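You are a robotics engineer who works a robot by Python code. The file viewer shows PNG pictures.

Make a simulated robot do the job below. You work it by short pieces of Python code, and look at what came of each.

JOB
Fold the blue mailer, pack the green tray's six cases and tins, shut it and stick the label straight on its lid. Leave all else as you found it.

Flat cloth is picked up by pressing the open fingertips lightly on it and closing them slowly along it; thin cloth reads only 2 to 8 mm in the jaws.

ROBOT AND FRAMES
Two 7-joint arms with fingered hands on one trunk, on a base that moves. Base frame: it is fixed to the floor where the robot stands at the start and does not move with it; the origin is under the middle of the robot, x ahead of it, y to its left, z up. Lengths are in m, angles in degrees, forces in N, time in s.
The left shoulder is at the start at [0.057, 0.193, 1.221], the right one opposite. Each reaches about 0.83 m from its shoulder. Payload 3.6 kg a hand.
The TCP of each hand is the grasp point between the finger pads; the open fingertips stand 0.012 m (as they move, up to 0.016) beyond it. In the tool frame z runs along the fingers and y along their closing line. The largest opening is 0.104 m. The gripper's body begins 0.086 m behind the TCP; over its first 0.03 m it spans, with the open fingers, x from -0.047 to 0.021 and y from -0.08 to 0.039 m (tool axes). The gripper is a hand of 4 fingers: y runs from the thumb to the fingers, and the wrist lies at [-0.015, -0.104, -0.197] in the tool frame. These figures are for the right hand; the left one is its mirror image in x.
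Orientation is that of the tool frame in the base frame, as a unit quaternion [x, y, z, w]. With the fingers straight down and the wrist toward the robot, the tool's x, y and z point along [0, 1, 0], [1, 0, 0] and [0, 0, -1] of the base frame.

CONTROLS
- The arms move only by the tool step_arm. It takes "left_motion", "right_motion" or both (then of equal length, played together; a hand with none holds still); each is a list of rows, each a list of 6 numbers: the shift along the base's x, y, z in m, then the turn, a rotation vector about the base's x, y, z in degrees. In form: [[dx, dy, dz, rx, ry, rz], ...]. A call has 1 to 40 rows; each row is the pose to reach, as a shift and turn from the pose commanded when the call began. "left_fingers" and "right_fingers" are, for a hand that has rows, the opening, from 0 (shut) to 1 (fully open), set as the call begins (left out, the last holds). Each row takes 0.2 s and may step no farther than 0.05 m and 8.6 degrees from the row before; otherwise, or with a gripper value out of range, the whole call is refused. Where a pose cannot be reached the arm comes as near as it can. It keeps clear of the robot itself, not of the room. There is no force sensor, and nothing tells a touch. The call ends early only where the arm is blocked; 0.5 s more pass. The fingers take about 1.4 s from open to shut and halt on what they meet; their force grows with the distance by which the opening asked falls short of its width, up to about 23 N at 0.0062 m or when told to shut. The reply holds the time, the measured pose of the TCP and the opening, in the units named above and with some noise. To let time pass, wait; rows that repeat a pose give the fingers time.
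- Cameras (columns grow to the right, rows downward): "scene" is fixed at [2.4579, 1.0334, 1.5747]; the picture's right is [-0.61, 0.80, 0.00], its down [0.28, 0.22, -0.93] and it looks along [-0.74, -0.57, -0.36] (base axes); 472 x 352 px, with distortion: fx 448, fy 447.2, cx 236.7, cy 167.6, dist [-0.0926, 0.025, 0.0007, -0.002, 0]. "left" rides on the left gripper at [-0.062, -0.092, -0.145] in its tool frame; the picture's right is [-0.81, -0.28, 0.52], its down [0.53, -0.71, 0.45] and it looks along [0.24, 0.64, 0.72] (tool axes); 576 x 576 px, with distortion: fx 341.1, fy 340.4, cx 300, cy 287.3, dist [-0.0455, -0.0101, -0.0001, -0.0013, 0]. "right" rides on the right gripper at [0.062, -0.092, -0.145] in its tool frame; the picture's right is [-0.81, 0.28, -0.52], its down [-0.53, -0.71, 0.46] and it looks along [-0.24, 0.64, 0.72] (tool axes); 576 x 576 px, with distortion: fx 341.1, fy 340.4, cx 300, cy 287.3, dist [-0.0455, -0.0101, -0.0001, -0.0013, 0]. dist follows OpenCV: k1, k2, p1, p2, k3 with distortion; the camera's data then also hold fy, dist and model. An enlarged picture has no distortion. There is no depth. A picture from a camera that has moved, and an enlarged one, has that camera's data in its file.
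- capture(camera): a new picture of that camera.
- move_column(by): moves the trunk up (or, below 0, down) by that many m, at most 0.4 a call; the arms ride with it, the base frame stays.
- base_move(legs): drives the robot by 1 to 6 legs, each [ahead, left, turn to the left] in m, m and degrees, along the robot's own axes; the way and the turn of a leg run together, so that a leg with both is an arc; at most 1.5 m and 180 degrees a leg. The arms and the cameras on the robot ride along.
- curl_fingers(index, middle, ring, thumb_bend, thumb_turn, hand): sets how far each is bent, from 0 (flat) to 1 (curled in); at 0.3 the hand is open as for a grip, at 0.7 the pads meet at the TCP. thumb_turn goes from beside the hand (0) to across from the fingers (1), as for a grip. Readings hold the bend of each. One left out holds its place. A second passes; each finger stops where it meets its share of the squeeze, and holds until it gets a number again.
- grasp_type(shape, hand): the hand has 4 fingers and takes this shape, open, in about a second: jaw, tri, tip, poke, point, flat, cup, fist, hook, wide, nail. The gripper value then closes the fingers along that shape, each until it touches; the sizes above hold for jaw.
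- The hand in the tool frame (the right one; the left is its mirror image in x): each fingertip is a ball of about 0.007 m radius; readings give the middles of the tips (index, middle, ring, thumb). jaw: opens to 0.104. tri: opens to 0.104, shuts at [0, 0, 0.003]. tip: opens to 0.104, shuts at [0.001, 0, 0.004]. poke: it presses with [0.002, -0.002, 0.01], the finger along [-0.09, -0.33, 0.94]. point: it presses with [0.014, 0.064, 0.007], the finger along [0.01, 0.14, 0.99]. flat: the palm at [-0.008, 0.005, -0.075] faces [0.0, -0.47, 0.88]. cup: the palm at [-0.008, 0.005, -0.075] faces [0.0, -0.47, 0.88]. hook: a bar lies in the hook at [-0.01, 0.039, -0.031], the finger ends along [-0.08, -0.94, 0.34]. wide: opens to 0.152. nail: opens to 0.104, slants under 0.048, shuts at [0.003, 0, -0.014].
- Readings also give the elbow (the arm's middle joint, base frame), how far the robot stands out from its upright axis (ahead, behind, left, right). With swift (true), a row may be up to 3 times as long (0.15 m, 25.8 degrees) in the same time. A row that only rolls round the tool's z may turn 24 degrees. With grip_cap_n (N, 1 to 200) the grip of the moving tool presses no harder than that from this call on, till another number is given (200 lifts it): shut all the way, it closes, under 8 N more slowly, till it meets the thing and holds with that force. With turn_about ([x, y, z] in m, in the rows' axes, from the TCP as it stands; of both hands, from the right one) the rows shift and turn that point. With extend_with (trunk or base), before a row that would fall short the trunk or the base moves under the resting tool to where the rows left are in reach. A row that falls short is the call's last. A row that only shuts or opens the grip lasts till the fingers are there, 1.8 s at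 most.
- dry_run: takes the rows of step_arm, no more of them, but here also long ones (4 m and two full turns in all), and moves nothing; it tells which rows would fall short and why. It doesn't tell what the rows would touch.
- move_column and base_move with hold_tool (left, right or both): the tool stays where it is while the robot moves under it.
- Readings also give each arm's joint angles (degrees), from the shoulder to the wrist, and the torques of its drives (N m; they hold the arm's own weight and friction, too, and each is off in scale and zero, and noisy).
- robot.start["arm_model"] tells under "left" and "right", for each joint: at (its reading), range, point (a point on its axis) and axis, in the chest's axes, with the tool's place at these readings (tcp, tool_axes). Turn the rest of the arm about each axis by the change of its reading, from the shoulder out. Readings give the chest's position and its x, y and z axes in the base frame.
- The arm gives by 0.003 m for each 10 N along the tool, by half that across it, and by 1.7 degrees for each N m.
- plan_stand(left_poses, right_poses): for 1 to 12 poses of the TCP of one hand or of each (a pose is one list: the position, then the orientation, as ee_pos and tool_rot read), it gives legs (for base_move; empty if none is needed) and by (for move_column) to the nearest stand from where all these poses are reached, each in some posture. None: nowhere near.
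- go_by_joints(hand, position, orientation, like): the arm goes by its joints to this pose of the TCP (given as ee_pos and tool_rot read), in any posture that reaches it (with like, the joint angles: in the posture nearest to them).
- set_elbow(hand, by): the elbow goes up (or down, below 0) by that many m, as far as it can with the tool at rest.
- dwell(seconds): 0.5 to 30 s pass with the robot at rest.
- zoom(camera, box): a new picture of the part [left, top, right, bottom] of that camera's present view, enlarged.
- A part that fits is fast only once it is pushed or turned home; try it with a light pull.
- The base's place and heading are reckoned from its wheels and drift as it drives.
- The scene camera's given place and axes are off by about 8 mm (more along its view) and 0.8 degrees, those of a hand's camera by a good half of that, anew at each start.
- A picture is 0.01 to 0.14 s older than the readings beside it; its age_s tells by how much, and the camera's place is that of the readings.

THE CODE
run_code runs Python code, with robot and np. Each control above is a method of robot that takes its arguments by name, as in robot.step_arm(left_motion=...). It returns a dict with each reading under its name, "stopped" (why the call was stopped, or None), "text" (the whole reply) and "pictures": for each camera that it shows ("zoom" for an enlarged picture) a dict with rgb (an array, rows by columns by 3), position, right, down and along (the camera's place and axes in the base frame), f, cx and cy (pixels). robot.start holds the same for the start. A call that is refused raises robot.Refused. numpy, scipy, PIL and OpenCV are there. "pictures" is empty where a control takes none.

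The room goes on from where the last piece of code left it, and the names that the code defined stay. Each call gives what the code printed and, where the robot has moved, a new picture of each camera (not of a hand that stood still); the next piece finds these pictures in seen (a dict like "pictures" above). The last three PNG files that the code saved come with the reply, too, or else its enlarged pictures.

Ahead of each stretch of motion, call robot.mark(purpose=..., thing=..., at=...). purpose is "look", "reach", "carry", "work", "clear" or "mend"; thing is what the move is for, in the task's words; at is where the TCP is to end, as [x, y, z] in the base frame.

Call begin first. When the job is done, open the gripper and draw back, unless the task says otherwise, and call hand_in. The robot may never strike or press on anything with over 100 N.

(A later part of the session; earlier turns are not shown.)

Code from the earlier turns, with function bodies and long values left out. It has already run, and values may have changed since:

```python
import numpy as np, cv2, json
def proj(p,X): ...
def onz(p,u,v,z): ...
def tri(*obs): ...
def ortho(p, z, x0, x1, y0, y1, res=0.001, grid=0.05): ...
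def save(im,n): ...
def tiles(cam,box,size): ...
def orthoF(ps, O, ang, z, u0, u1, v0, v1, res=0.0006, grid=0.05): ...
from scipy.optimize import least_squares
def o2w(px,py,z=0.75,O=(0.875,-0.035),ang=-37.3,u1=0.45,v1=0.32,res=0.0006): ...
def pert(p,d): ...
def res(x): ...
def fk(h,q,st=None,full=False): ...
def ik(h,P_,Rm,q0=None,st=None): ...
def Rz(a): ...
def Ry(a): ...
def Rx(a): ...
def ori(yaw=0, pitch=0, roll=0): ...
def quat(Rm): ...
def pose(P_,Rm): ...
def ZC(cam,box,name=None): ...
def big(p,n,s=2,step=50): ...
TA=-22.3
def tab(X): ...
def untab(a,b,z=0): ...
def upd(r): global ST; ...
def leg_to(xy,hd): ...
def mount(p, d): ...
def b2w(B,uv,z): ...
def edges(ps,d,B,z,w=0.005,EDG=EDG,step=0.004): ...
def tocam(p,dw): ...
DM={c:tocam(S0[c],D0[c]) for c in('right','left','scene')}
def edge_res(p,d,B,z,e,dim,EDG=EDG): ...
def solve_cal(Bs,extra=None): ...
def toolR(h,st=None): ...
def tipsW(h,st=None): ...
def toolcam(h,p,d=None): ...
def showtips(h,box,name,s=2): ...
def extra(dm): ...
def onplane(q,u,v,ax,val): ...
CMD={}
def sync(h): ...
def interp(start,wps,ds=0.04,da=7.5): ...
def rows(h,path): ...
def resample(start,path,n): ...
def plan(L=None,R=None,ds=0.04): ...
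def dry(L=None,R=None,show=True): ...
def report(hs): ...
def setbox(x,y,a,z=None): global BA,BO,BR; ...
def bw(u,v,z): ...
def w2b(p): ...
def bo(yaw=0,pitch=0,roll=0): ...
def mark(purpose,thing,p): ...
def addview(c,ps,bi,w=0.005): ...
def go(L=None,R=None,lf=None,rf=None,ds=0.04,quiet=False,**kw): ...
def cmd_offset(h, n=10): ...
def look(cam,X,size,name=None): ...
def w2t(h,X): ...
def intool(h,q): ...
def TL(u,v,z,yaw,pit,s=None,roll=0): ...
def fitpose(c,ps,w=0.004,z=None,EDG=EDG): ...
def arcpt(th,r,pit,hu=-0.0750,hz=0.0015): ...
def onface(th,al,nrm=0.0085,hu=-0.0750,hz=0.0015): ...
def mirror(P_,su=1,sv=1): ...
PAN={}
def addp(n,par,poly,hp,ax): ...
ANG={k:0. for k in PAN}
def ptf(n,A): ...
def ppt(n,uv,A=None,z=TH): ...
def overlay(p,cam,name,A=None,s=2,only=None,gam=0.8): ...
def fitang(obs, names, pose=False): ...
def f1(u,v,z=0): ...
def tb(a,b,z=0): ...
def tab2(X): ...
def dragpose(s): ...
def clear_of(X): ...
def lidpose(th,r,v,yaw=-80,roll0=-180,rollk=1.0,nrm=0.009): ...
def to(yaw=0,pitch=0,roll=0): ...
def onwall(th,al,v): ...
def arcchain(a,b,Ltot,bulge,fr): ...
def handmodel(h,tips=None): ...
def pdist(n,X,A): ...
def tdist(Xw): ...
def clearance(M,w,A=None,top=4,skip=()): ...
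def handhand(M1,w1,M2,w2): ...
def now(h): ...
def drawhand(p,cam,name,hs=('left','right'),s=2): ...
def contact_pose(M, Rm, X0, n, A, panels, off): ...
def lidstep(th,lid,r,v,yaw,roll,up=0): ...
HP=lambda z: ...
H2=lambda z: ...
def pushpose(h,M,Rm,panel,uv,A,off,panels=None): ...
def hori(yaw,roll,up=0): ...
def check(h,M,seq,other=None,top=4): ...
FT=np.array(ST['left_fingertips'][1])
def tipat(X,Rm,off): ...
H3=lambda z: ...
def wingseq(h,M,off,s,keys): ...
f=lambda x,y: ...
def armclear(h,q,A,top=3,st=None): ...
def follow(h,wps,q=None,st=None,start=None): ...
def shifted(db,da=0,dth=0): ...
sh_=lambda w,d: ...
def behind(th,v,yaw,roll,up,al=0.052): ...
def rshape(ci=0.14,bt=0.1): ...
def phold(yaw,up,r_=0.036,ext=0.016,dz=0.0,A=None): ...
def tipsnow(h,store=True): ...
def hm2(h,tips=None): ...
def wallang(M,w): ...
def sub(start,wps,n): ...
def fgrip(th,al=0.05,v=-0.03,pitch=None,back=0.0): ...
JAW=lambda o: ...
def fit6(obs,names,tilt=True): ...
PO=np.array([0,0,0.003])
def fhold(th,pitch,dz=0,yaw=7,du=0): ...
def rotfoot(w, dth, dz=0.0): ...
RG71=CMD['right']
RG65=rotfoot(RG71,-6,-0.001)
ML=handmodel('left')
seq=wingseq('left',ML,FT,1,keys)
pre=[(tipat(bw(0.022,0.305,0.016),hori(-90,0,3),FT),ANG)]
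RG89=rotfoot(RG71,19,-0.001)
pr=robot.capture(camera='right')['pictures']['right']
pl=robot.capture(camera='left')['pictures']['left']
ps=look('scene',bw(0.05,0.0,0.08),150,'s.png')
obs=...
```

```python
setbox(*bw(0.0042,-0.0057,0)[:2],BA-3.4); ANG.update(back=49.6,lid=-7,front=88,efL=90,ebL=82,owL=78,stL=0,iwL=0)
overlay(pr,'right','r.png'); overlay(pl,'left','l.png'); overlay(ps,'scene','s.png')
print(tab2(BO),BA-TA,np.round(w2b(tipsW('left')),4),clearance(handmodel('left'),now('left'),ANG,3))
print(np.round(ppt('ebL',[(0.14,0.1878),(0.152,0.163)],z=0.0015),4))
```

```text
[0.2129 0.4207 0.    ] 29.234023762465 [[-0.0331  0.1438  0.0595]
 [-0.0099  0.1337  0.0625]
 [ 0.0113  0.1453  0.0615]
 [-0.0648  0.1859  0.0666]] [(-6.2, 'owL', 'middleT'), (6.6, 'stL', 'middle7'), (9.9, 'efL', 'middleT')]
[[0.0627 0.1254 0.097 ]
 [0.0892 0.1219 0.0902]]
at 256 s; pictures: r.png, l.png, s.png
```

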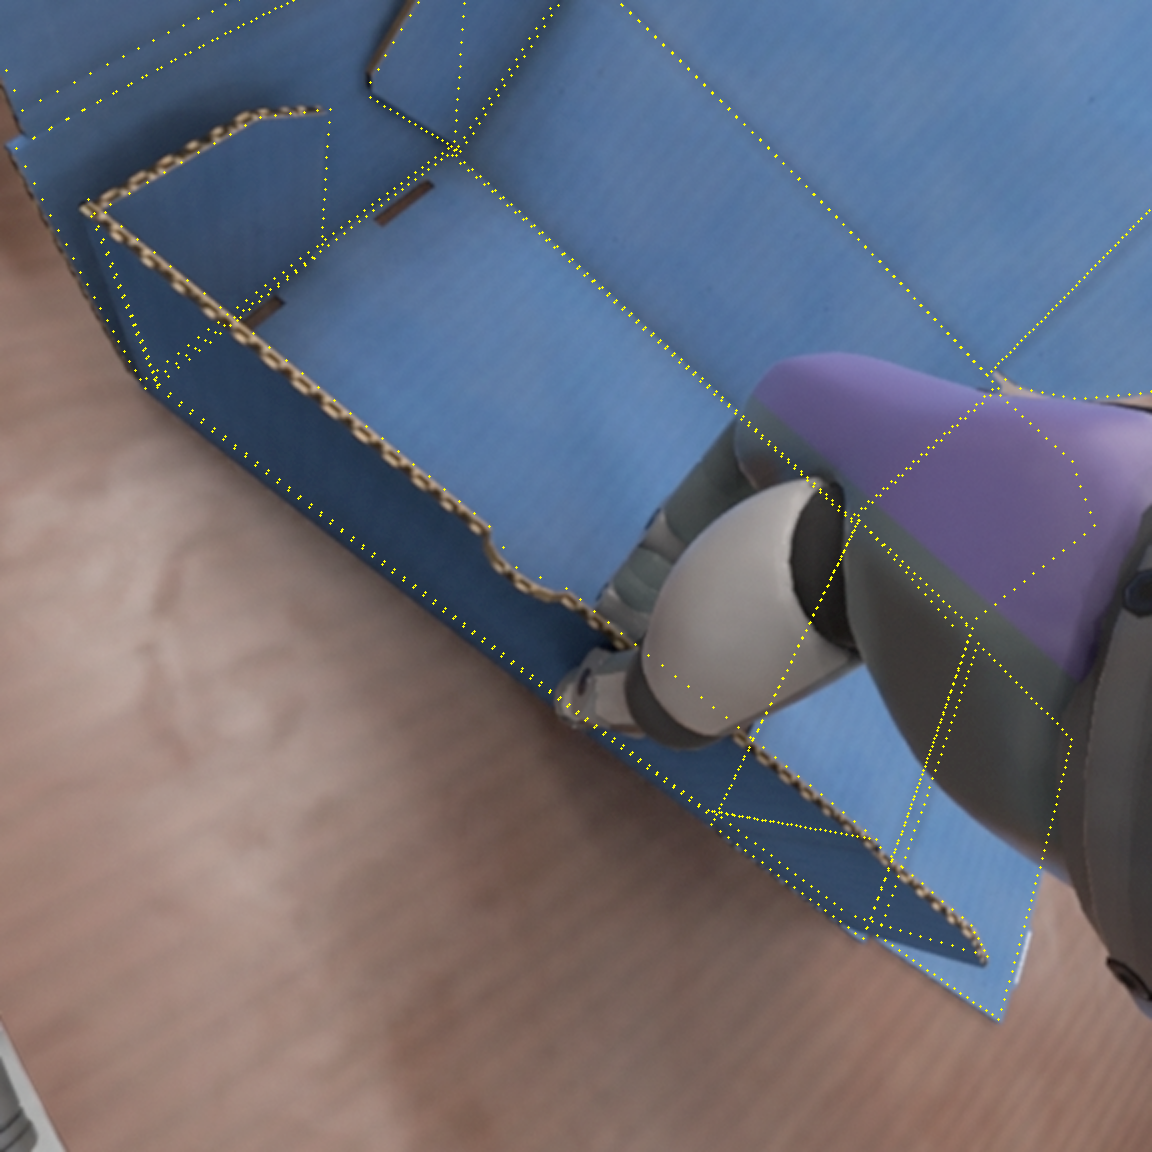

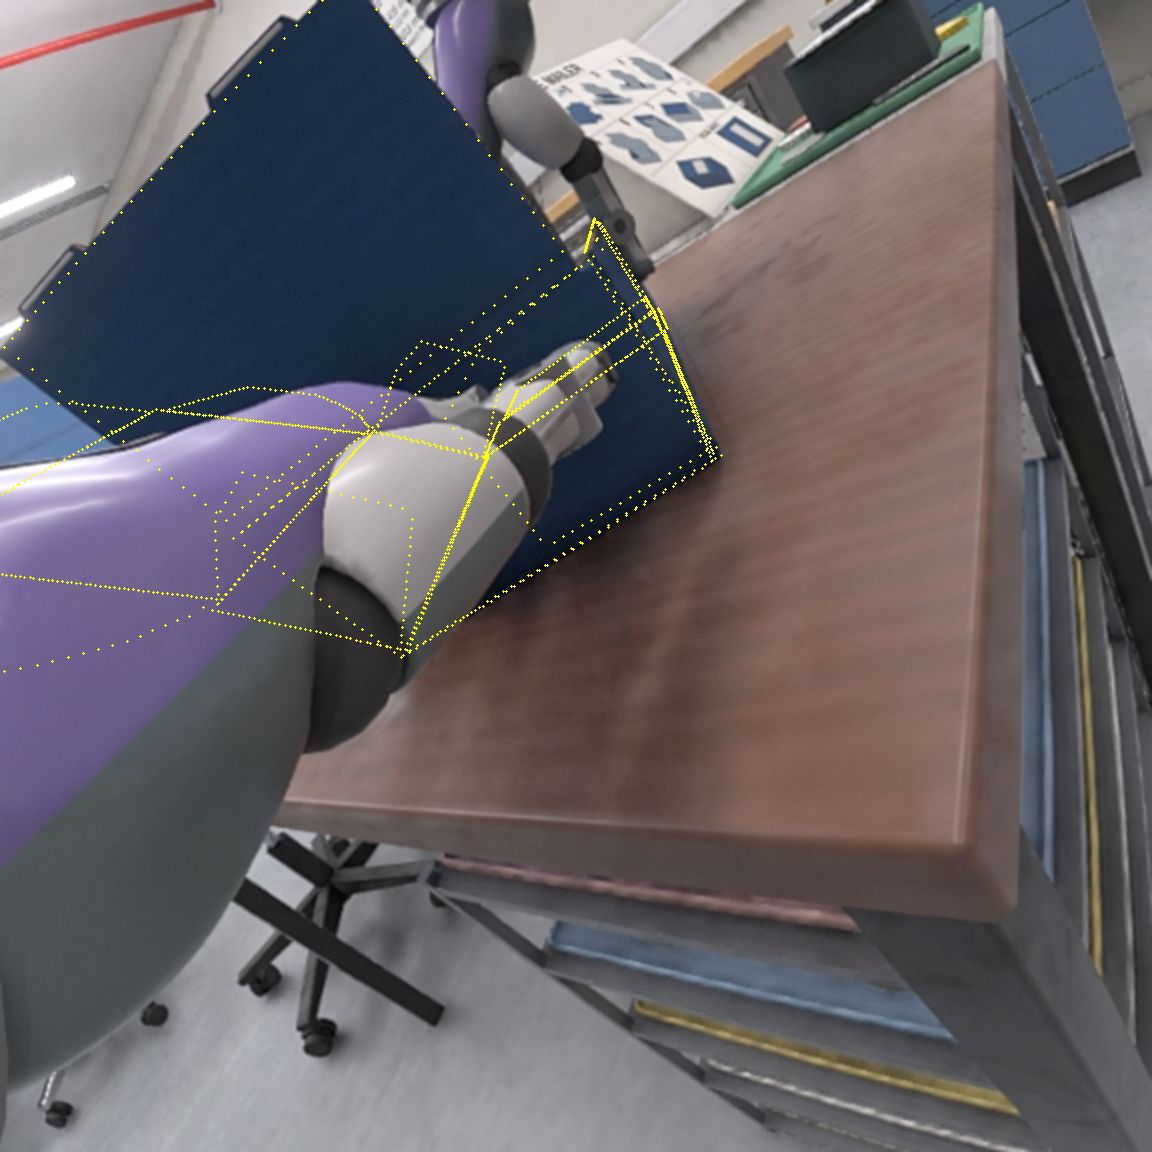

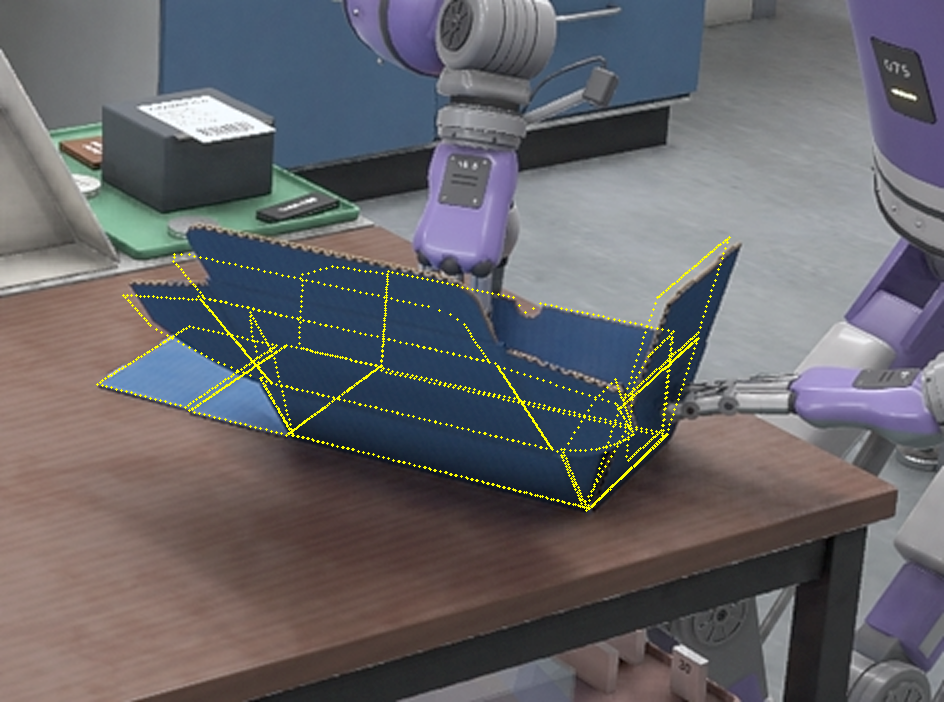

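```python
ANG.update(lid=-1,owL=79)
def rollpose(gam,arel,rp,up,pen=0.003,u=0.0,h='left',M=None,off=None,yaw=90):
    s=1 if h=='left' else -1; sd='L' if s>0 else 'R'
    A=dict(ANG); A.update({'ow'+sd:gam,'st'+sd:arel/2,'iw'+sd:arel/2})
    pn=('iw' if rp>0.0065 else 'ow')+sd
    w=pushpose(h,M or ML,hori(-s*yaw,0,up),pn,(u,s*(0.2005+rp)),A,FT if off is None else off,['iw'+sd,'ow'+sd,'st'+sd])
    n=BR@ptf(pn,A)[0][:,2]
    return (w[0]+n*pen,w[1]),A
seq=[rollpose(80,2,-0.002,-8),rollpose(82,16,0.03,-12),rollpose(84,34,0.05,-17),rollpose(85,50,0.055,-23),rollpose(86,64,0.056,-29)]
check('left',ML,seq,other=(hm2('right'),now('right')),top=3)
for w,A in seq: print(np.round(ppt('iwL',(0,0.2857),A),3),clearance(hm2('right'),now('right'),A,1,skip=('front',)))
t=dry(L=[w for w,_ in seq])
```

```text
[ 59  89 -69 116 -22  23  74] 0.0 [-0.001  0.138  0.079] [(-2.9, 'owL', 'middleT'), (-2.2, 'stL', 'middleT'), (2.7, 'iwL', 'middleT')] (151, 'middleT', 'index2')
[ 59  94 -62 122 -41  24  98] 0.0 [-0.001  0.132  0.113] [(-2.9, 'iwL', 'middleT'), (16.7, 'stL', 'middleT'), (23.0, 'owL', 'middleT')] (140, 'middleT', 'palm')
[ 62  92 -56 127 -67  29 130] 0.0 [-0.001  0.11   0.13 ] [(-2.9, 'iwL', 'middleT'), (35.1, 'stL', 'indexT'), (41.2, 'owL', 'indexT')] (119, 'middleT', 'palm')
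[ 67  87 -53 129 -83  39 150] 0.0 [-0.001  0.093  0.127] [(-2.9, 'iwL', 'middleT'), (37.5, 'stL', 'indexT'), (43.1, 'owL', 'indexT')] (102, 'middleT', 'palm')
[ 71  81 -53 130 -92  50 160] 0.0 [-0.001  0.082  0.118] [(-2.9, 'iwL', 'middleT'), (36.4, 'stL', 'indexT'), (41.6, 'efL', 'indexT')] (91, 'middleT', 'palm')
[[0.    0.143 0.167]] [(38.1, 'base', 'indexT')]
[[0.    0.117 0.167]] [(38.1, 'base', 'indexT')]
[[0.    0.087 0.158]] [(38.1, 'base', 'indexT')]
[[0.    0.066 0.144]] [(38.1, 'base', 'indexT')]
[[0.    0.052 0.127]] [(38.1, 'base', 'indexT')]
every row is in reach
at 256 s; pictures: scene
```

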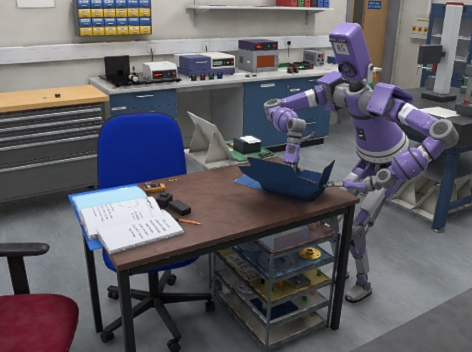

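```python
cont=[(bw(0,0.135,0.085),bo(-90,-3)),(bw(0,0.122,0.06),bo(-90,-2)),(bw(0,0.114,0.04),bo(-90,0))]
for (q,e,an) in follow('left',[w for w,_ in seq]+cont): print(np.round(q).astype(int),round(e,1))
print(np.round(w2b(seq[-1][0][0]),3))
t=dry(L=[w for w,_ in seq]+cont)
```

```text
[ 60  89 -70 116 -22  23  74] 0.0
[ 61  94 -64 122 -41  24  99] 0.0
[ 63  92 -57 127 -67  29 130] 0.0
[ 68  87 -54 129 -83  39 150] 0.0
[ 72  81 -54 130 -92  50 160] 0.0
[  77   67  -56  124 -102   59  168] 0.0
[  75   64  -58  122 -105   56  168] 0.0
[  72   63  -59  119 -107   52  166] 0.0
[-0.011  0.188  0.101]
every row is in reach
at 256 s; pictures: scene
```

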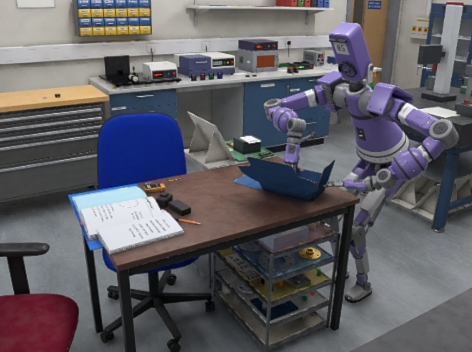

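```python
mark('work','blue mailer left inner wall',seq[3][0][0])
r=go(L=[w+(0.012,) for w,_ in seq[:4]]); report(['right'])
ANG.update({k:seq[3][1][k] for k in('owL','stL','iwL')}); ANG.update(ebL=95)
pr=robot.capture(camera='right')['pictures']['right']; pl=robot.capture(camera='left')['pictures']['left']
overlay(pr,'right','r.png'); overlay(pl,'left','l.png')
ps=look('scene',bw(0.04,0.1,0.08),70); overlay(ps,'scene','s.png')
```

```text
left t 258.5 box [-0.0107  0.1988  0.0999] err mm [-0.   1.5  0.9] deg [-0.2 -0.   0.3] open 0.0389 bend [0.0, 0.0, 0.0, 0.7, 0.0]
   q [66.7, 87.3, -53.4, 129.2, -83.2, 38.6, 149.5] tau [5.79, 7.96, 6.59, 0.75, 0.27, -0.97, 0.04]
   tips [[-0.0113, 0.0948, -0.0227], [0.0188, 0.1073, -0.0225], [0.0331, 0.097, -0.0241], [-0.0402, 0.0571, -0.0466]]
right t 258.5 box [-0.0772 -0.0363  0.054 ] err mm [ 1.5 -0.9  1.1] deg [-0.6 -0.6 -0.5] open 0.0 bend [0.69, 0.71, 0.72, 0.7, 1.0]
   q [100.6, 33.1, -86.1, 115.0, 55.9, -76.0, 48.8] tau [12.8, -1.24, 5.48, 2.76, 0.24, 0.59, -0.06]
   tips [[0.0126, 0.0077, 0.0041], [-0.0111, 0.0021, 0.0034], [-0.028, 0.0003, -0.001], [0.0041, -0.0074, 0.0032]]
at 259 s; pictures: scene, left, r.png, l.png, s.png
```

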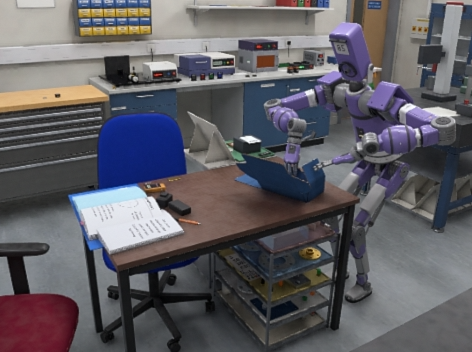

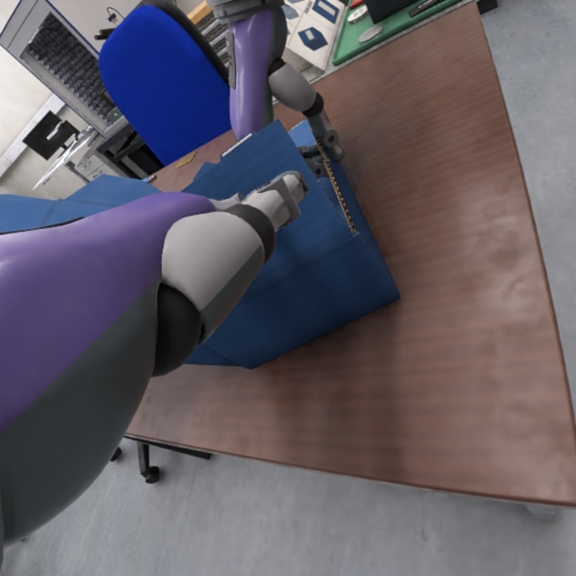

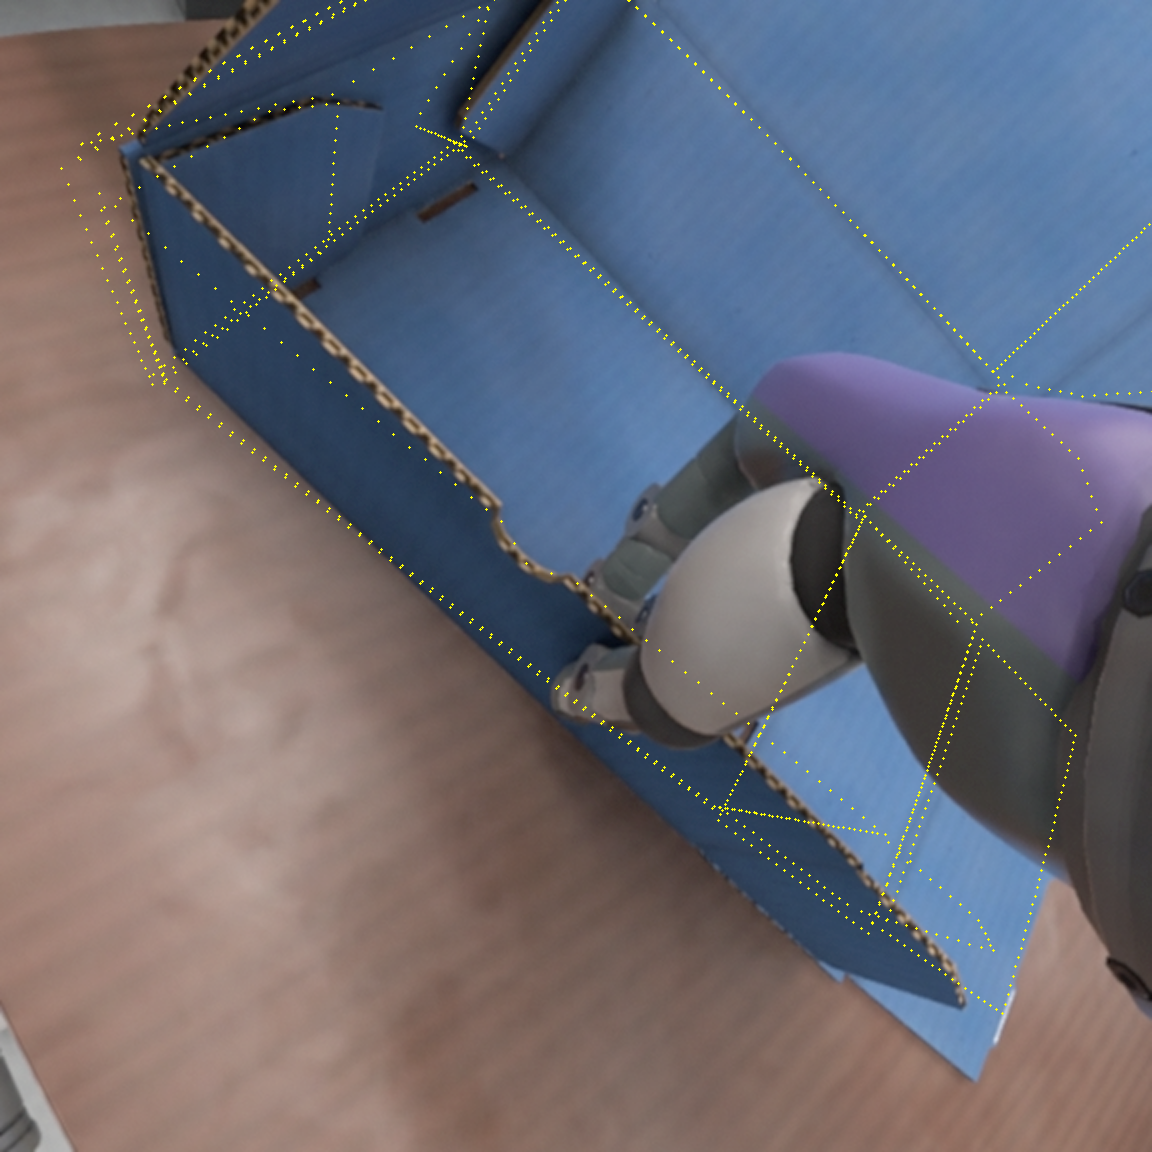

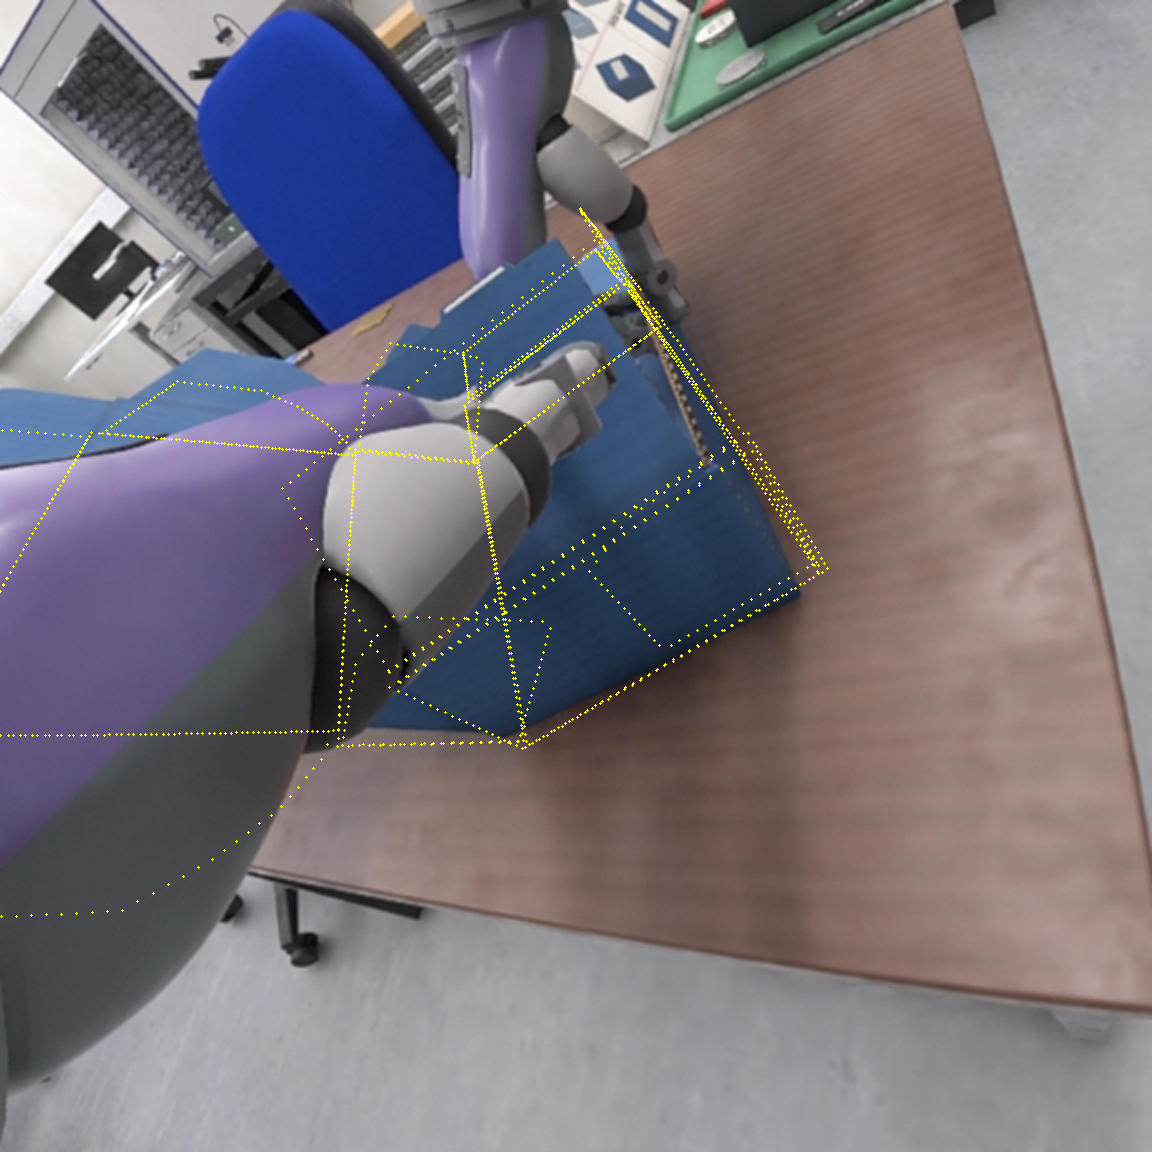

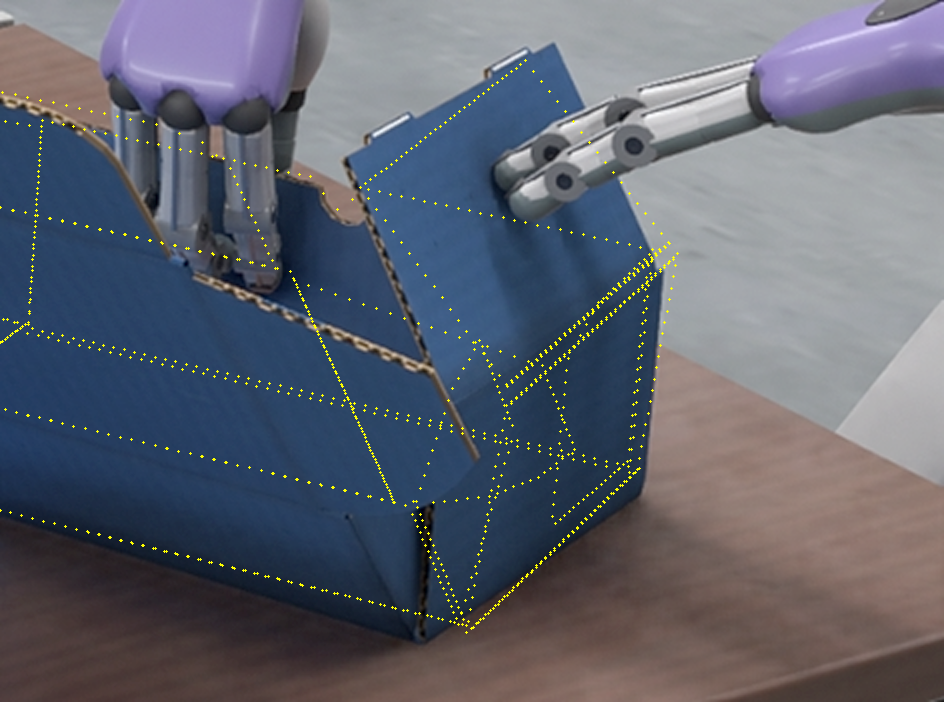

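```python
g2=lambda x,y:np.array([x/2-0.5,y/2-0.5])
def fit7(obs,names,tilt=False,apply=False):
    def AA(x):
        A=dict(ANG)
        for n,v in zip(names,x):
            if n in('aL','aR'): A['st'+n[1]]=A['iw'+n[1]]=v/2
            else: A[n]=v
        return A
    def pose_(x):
        t=x[len(names):]; R_=Rz(BA+t[2]); o=BO+BR@np.array([t[0],t[1],0])/1000
        if tilt: R_=R_@Ry(t[3])@Rx(t[4]); o=o+np.array([0,0,t[5]/1000])
        return R_,o
    def g(x):
        A=AA(x); R_,o=pose_(x)
        return np.concatenate([proj(mount(p,DM[c]),ppt(n,uv[:2],A,z=uv[2] if len(uv)>2 else 0.0015)@R_.T+o)[0]-px for p,c,n,uv,px in obs])
    s=least_squares(g,[ANG['st'+n[1]]+ANG['iw'+n[1]] if n in('aL','aR') else ANG[n] for n in names]+[0]*(6 if tilt else 3),loss='soft_l1',f_scale=2)
    print(dict(zip(names,np.round(s.x,1).tolist())),'pose',np.round(s.x[len(names):],1),'res',np.round(s.fun,0).astype(int).tolist())
    if apply:
        ANG.update(AA(s.x)); t=s.x[len(names):]; setbox(*bw(t[0]/1000,t[1]/1000,0)[:2],BA+t[2]); print('table',np.round(tab2(BO),4),round(BA-TA,1))
    return s.x
obs=[(pr,'right','base',(-0.0757,0.1168,0),f(178,356)),(pr,'right','front',(-0.1577,0.1153),f(143,160)),(pr,'right','front',(-0.1577,0.011),f(498,507)),(pr,'right','efR',(-0.14,-0.1878),f(962,1003)),(pr,'right','iwR',(-0.0712,-0.2857),f(976,1080)),
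(pr,'right','base',(0.0406,0.112,0.003),f(447,202)),(pr,'right','base',(0.0742,0.1138,0.003),f(503,157)),(pr,'right','ebL',(0.083,0.1878),f(460,118)),(pr,'right','efL',(-0.14,0.1878),f(381,106)),(pr,'right','owL',(-0.078,0.2005),f(123,152)),
(pl,'left','base',(-0.078,0.1198,0),f(801,595)),(pl,'left','iwL',(-0.0712,0.2857,0),f(556,239)),(pl,'left','base',(0.078,0.1198,0),f(505,738)),
(ps,'scene','iwL',(-0.0712,0.2857,0),f(554,43)),(ps,'scene','iwL',(0.0712,0.2857),f(346,160)),(ps,'scene','base',(0.078,0.1198,0),f(420,642)),(ps,'scene','dfL',(0.275,0.1794),f(432,370)),(ps,'scene','dfL',(0.222,0.1794),f(477,457))]
x=fit7(obs,['back','front','efL','ebL','owL','aL'],tilt=True)
x=fit7(obs,['back','front','efL','ebL','owL','aL'],apply=True)
overlay(pr,'right','r.png'); overlay(ps,'scene','s.png')
print(np.round(w2b(tipsW('left')),4),clearance(handmodel('left'),now('left'),ANG,3))
print(np.round(ppt('ebL',[(0.14,0.1878),(0.152,0.163)],z=0.0015),4),np.round(w2b(tipsW('right')),4))
```

```text
{'back': 49.8, 'front': 90.0, 'efL': 90.2, 'ebL': 95.4, 'owL': 89.4, 'aL': 32.3} pose [-0.2 -5.3 -5.9 -0.1 -0.1 -1. ] res [3, 0, 1, 0, -1, 0, 2, 1, -2, -1, 1, 0, 0, 4, 0, 0, 1, -1, -1, -1, 3, 1, 2, -1, -1, 2, 0, -1, -1, -1, 0, 2, 0, 0, 1, 0]
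{'back': 49.5, 'front': 89.9, 'efL': 90.7, 'ebL': 95.7, 'owL': 89.5, 'aL': 32.3} pose [-0.6 -5.4 -5.8] res [3, 0, 0, -2, 0, 1, 4, 1, -1, -1, 1, 0, 0, 4, 1, -1, 2, -2, -1, -2, 3, 0, 1, -4, -1, 2, 0, -3, -1, -3, 1, 0, 0, 0, 1, 0]
table [0.2151 0.4158 0.    ] 23.4
[[-0.0322  0.109   0.131 ]
 [-0.001   0.0998  0.132 ]
 [ 0.0121  0.1117  0.1327]
 [-0.0652  0.1454  0.1514]] [(-1.1, 'iwL', 'middleT'), (35.0, 'stL', 'indexT'), (41.1, 'owL', 'indexT')]
[[0.0626 0.1081 0.0972]
 [0.0892 0.1105 0.0903]] [[-0.0696 -0.0249  0.048 ]
 [-0.0698 -0.0492  0.05  ]
 [-0.0667 -0.0658  0.0546]
 [-0.0818 -0.0362  0.0531]]
at 259 s; pictures: r.png, s.png
```

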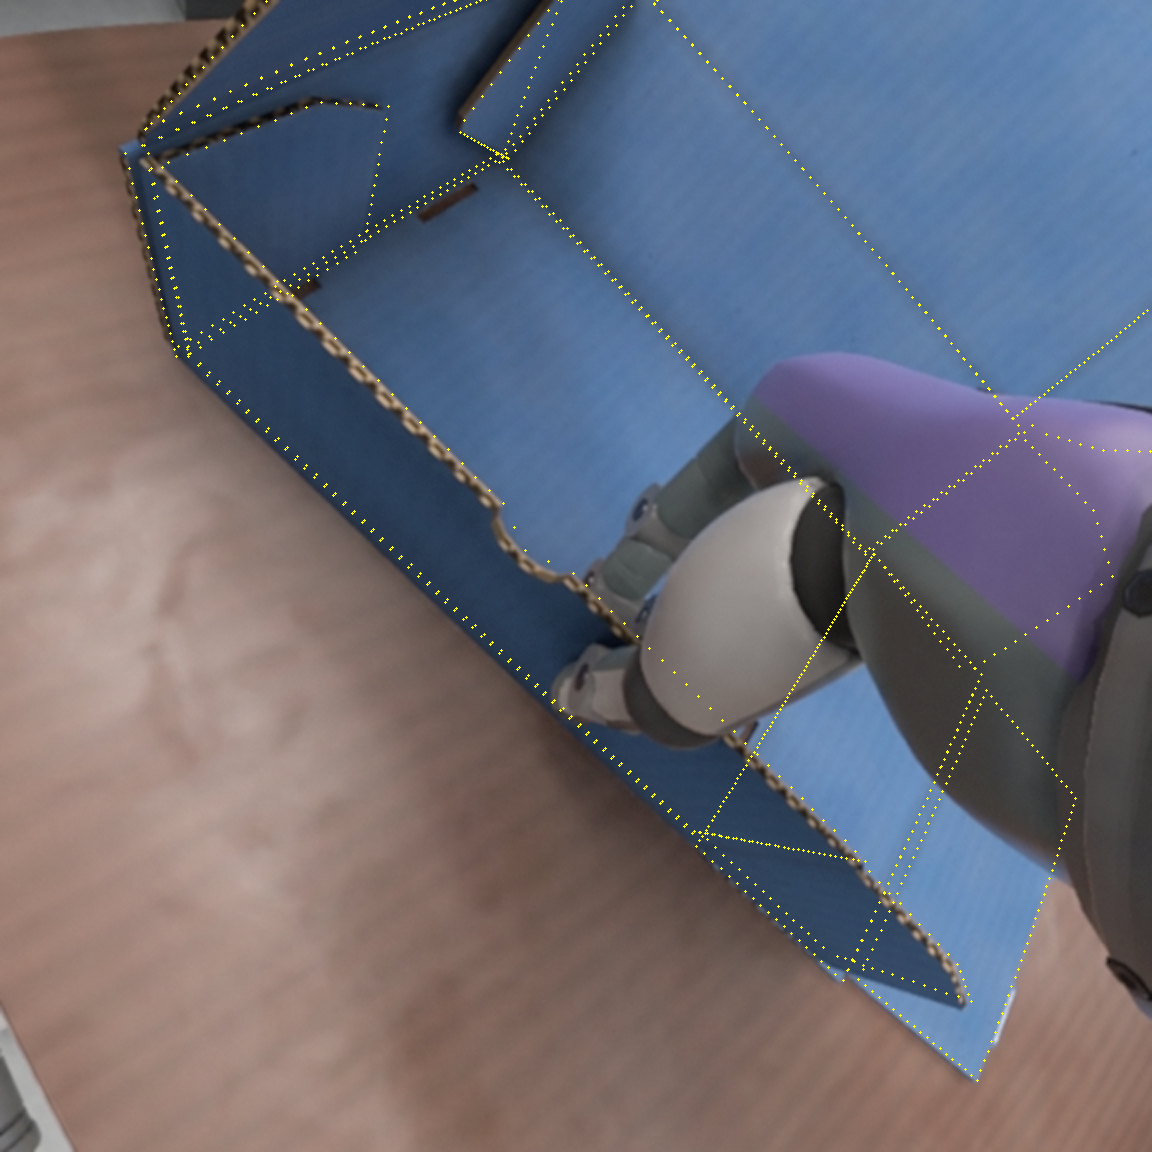

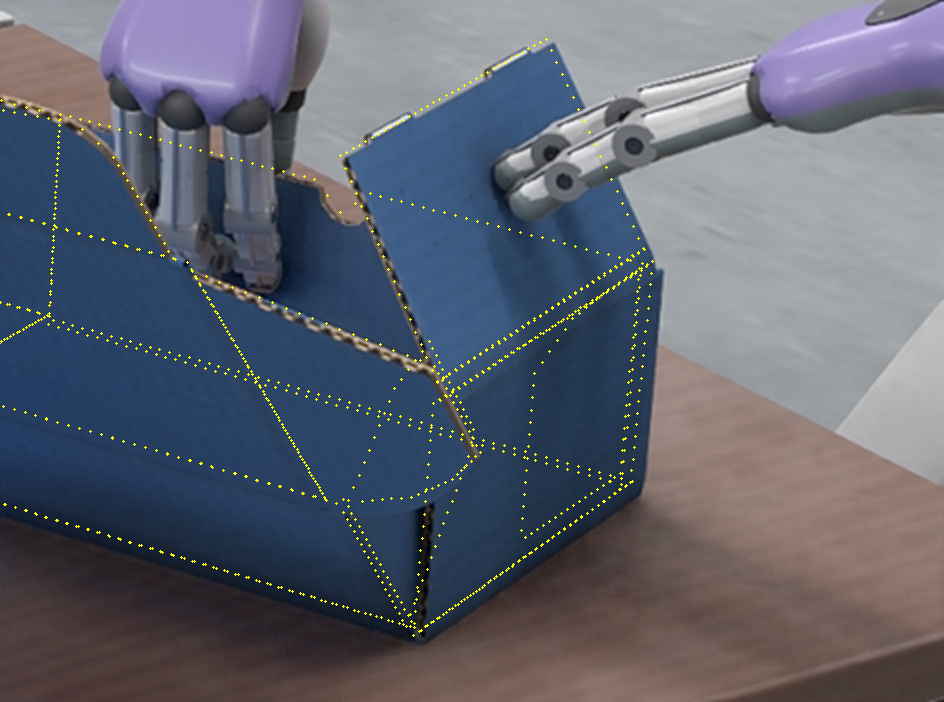

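```python
import inspect
ps=look('scene',bw(0,0,0.05),130,'a.png')
pl=robot.capture(camera='left')['pictures']['left']; pr=robot.capture(camera='right')['pictures']['right']
overlay(pl,'left','b.png'); overlay(pr,'right','c.png')
report(['left','right'])
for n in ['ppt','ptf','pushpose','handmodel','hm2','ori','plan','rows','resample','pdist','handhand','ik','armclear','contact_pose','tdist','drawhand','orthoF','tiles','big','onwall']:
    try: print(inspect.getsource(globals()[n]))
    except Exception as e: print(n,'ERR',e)
for n in PAN: print(n,{k:(np.round(v,4).tolist() if isinstance(v,(np.ndarray,list,tuple)) else v) for k,v in PAN[n].items()})
```

```text
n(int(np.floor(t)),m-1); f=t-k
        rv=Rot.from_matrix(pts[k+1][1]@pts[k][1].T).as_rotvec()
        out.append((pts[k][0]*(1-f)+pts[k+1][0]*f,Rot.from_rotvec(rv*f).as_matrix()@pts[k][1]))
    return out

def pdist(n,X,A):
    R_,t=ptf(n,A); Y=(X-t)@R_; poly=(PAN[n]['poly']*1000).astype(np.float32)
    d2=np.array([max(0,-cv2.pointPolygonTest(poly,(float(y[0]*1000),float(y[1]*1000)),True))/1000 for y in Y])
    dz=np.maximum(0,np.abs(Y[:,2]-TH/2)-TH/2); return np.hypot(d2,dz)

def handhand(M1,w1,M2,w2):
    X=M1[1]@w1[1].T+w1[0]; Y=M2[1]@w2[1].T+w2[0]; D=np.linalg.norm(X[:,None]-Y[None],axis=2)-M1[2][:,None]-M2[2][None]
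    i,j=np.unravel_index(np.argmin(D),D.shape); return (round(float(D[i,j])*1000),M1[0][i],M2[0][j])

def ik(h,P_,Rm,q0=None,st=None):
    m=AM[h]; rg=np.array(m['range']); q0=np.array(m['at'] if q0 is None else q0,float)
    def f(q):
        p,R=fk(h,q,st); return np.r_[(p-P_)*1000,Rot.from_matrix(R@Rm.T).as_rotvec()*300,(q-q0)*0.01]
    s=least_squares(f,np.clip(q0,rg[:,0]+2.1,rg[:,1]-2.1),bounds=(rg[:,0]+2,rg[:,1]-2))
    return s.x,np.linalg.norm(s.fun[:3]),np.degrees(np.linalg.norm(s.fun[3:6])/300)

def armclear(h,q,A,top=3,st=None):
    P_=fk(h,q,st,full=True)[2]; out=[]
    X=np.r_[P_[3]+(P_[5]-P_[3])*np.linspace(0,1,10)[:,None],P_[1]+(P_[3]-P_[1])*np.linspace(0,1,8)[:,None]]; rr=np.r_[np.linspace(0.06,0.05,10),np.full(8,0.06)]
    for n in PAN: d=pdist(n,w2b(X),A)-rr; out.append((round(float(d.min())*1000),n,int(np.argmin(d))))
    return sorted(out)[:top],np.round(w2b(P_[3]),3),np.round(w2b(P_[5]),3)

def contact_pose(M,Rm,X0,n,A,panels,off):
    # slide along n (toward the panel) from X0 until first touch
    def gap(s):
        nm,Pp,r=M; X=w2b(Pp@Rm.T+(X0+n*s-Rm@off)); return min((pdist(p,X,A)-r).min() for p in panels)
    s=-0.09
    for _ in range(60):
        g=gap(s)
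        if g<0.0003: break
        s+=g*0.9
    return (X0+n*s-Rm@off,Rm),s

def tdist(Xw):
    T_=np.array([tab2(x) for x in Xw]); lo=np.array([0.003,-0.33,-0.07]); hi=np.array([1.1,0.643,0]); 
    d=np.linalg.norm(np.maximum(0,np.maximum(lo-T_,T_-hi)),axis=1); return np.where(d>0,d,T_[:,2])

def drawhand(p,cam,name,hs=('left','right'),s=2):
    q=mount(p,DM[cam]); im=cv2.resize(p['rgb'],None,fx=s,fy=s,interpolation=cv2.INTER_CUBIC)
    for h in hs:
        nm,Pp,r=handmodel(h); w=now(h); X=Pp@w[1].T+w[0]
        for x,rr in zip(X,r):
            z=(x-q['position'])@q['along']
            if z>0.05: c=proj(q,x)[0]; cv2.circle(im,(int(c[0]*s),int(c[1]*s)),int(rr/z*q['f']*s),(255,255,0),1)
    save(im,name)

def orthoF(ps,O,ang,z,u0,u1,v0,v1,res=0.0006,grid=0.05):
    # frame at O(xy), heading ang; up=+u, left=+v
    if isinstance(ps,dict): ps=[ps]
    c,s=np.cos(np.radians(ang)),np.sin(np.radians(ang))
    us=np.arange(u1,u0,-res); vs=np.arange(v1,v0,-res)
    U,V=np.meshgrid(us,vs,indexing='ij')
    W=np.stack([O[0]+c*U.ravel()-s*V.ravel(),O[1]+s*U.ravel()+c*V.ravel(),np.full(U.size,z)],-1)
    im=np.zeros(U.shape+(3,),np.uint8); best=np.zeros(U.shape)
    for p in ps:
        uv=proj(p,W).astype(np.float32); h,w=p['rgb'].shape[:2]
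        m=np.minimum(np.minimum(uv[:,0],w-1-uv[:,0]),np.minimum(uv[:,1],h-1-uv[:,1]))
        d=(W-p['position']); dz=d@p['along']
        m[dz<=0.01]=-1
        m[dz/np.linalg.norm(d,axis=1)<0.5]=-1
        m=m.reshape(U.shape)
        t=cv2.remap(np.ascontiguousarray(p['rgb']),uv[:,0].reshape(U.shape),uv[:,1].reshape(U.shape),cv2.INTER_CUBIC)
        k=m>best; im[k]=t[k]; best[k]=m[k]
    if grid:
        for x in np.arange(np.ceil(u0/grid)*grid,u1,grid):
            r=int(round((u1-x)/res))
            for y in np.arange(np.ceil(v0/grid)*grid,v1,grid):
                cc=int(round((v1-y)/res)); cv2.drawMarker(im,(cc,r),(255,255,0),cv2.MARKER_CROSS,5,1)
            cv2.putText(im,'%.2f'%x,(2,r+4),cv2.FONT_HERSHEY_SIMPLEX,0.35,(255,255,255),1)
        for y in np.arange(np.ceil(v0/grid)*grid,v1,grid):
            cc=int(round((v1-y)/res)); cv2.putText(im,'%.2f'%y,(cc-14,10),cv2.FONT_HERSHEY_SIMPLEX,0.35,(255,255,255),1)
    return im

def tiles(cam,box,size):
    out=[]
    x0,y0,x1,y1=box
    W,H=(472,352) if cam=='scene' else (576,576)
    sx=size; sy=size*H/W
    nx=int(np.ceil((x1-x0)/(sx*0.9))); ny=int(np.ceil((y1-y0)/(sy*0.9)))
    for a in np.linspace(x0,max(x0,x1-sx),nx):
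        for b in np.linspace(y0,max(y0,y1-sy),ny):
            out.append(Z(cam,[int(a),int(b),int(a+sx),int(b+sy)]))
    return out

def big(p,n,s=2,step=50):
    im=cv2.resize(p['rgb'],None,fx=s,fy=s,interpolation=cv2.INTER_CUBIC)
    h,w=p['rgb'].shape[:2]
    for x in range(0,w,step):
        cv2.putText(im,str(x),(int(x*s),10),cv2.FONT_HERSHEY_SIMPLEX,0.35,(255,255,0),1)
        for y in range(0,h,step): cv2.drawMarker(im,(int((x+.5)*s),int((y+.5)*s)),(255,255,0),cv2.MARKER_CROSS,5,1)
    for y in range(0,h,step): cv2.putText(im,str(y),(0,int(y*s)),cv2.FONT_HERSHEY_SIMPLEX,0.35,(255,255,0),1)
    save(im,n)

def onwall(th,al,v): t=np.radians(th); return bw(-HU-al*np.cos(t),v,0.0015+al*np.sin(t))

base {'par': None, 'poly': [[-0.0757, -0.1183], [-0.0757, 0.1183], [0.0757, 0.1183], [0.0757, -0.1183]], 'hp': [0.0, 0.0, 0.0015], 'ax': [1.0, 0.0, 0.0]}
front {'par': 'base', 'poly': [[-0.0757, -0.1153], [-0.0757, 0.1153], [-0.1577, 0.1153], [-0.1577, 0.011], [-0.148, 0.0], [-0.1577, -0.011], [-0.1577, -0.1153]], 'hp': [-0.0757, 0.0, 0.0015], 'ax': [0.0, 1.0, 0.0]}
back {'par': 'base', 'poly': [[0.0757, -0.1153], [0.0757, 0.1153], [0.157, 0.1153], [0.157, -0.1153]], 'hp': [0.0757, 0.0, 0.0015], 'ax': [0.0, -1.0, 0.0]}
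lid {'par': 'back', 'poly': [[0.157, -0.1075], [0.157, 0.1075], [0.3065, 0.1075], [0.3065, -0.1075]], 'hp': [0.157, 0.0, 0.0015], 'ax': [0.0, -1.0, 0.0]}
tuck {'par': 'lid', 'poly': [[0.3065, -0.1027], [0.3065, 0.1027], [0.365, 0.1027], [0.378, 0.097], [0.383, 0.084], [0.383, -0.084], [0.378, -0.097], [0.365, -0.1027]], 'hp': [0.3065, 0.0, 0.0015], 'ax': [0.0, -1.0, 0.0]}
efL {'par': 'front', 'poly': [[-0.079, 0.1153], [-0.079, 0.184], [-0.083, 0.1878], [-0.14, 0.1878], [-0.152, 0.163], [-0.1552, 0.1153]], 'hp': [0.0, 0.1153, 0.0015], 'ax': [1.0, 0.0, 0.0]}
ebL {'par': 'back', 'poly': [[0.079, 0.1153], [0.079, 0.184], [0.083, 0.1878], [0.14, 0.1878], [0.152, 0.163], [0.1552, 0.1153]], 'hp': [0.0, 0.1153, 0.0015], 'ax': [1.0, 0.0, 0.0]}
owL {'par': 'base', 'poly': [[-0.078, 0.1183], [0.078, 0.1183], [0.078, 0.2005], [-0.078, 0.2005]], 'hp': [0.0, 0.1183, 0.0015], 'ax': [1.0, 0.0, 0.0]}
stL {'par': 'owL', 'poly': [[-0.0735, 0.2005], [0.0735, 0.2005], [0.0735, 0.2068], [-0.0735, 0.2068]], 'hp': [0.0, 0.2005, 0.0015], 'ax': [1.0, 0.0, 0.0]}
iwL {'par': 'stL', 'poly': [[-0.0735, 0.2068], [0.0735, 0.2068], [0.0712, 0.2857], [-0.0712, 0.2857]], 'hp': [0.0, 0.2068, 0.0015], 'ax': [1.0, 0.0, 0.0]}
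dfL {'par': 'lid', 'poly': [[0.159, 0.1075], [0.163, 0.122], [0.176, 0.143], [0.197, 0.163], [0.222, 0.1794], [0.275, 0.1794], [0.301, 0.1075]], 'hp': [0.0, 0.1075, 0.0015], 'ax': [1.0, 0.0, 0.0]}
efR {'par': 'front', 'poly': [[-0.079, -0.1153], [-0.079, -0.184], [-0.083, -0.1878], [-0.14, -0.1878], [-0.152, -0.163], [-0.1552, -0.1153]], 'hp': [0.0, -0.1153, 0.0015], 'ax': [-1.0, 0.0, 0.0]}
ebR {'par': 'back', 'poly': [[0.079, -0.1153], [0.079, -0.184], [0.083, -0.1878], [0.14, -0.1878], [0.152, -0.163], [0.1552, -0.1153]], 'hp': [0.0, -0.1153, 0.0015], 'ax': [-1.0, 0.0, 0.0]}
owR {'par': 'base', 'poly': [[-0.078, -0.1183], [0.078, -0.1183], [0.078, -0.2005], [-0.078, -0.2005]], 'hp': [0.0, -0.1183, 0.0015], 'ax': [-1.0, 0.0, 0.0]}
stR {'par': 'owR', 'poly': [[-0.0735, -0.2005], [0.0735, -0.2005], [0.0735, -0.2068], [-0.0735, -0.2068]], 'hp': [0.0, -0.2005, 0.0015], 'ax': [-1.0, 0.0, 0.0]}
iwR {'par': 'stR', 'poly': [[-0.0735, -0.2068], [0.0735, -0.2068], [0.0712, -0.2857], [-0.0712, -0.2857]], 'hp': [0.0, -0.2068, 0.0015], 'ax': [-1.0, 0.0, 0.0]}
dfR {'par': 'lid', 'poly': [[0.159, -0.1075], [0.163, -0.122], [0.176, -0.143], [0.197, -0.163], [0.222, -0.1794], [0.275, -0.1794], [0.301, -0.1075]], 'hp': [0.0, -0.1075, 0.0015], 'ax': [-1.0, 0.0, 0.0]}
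at 259 s; pictures: a.png, b.png, c.png
```

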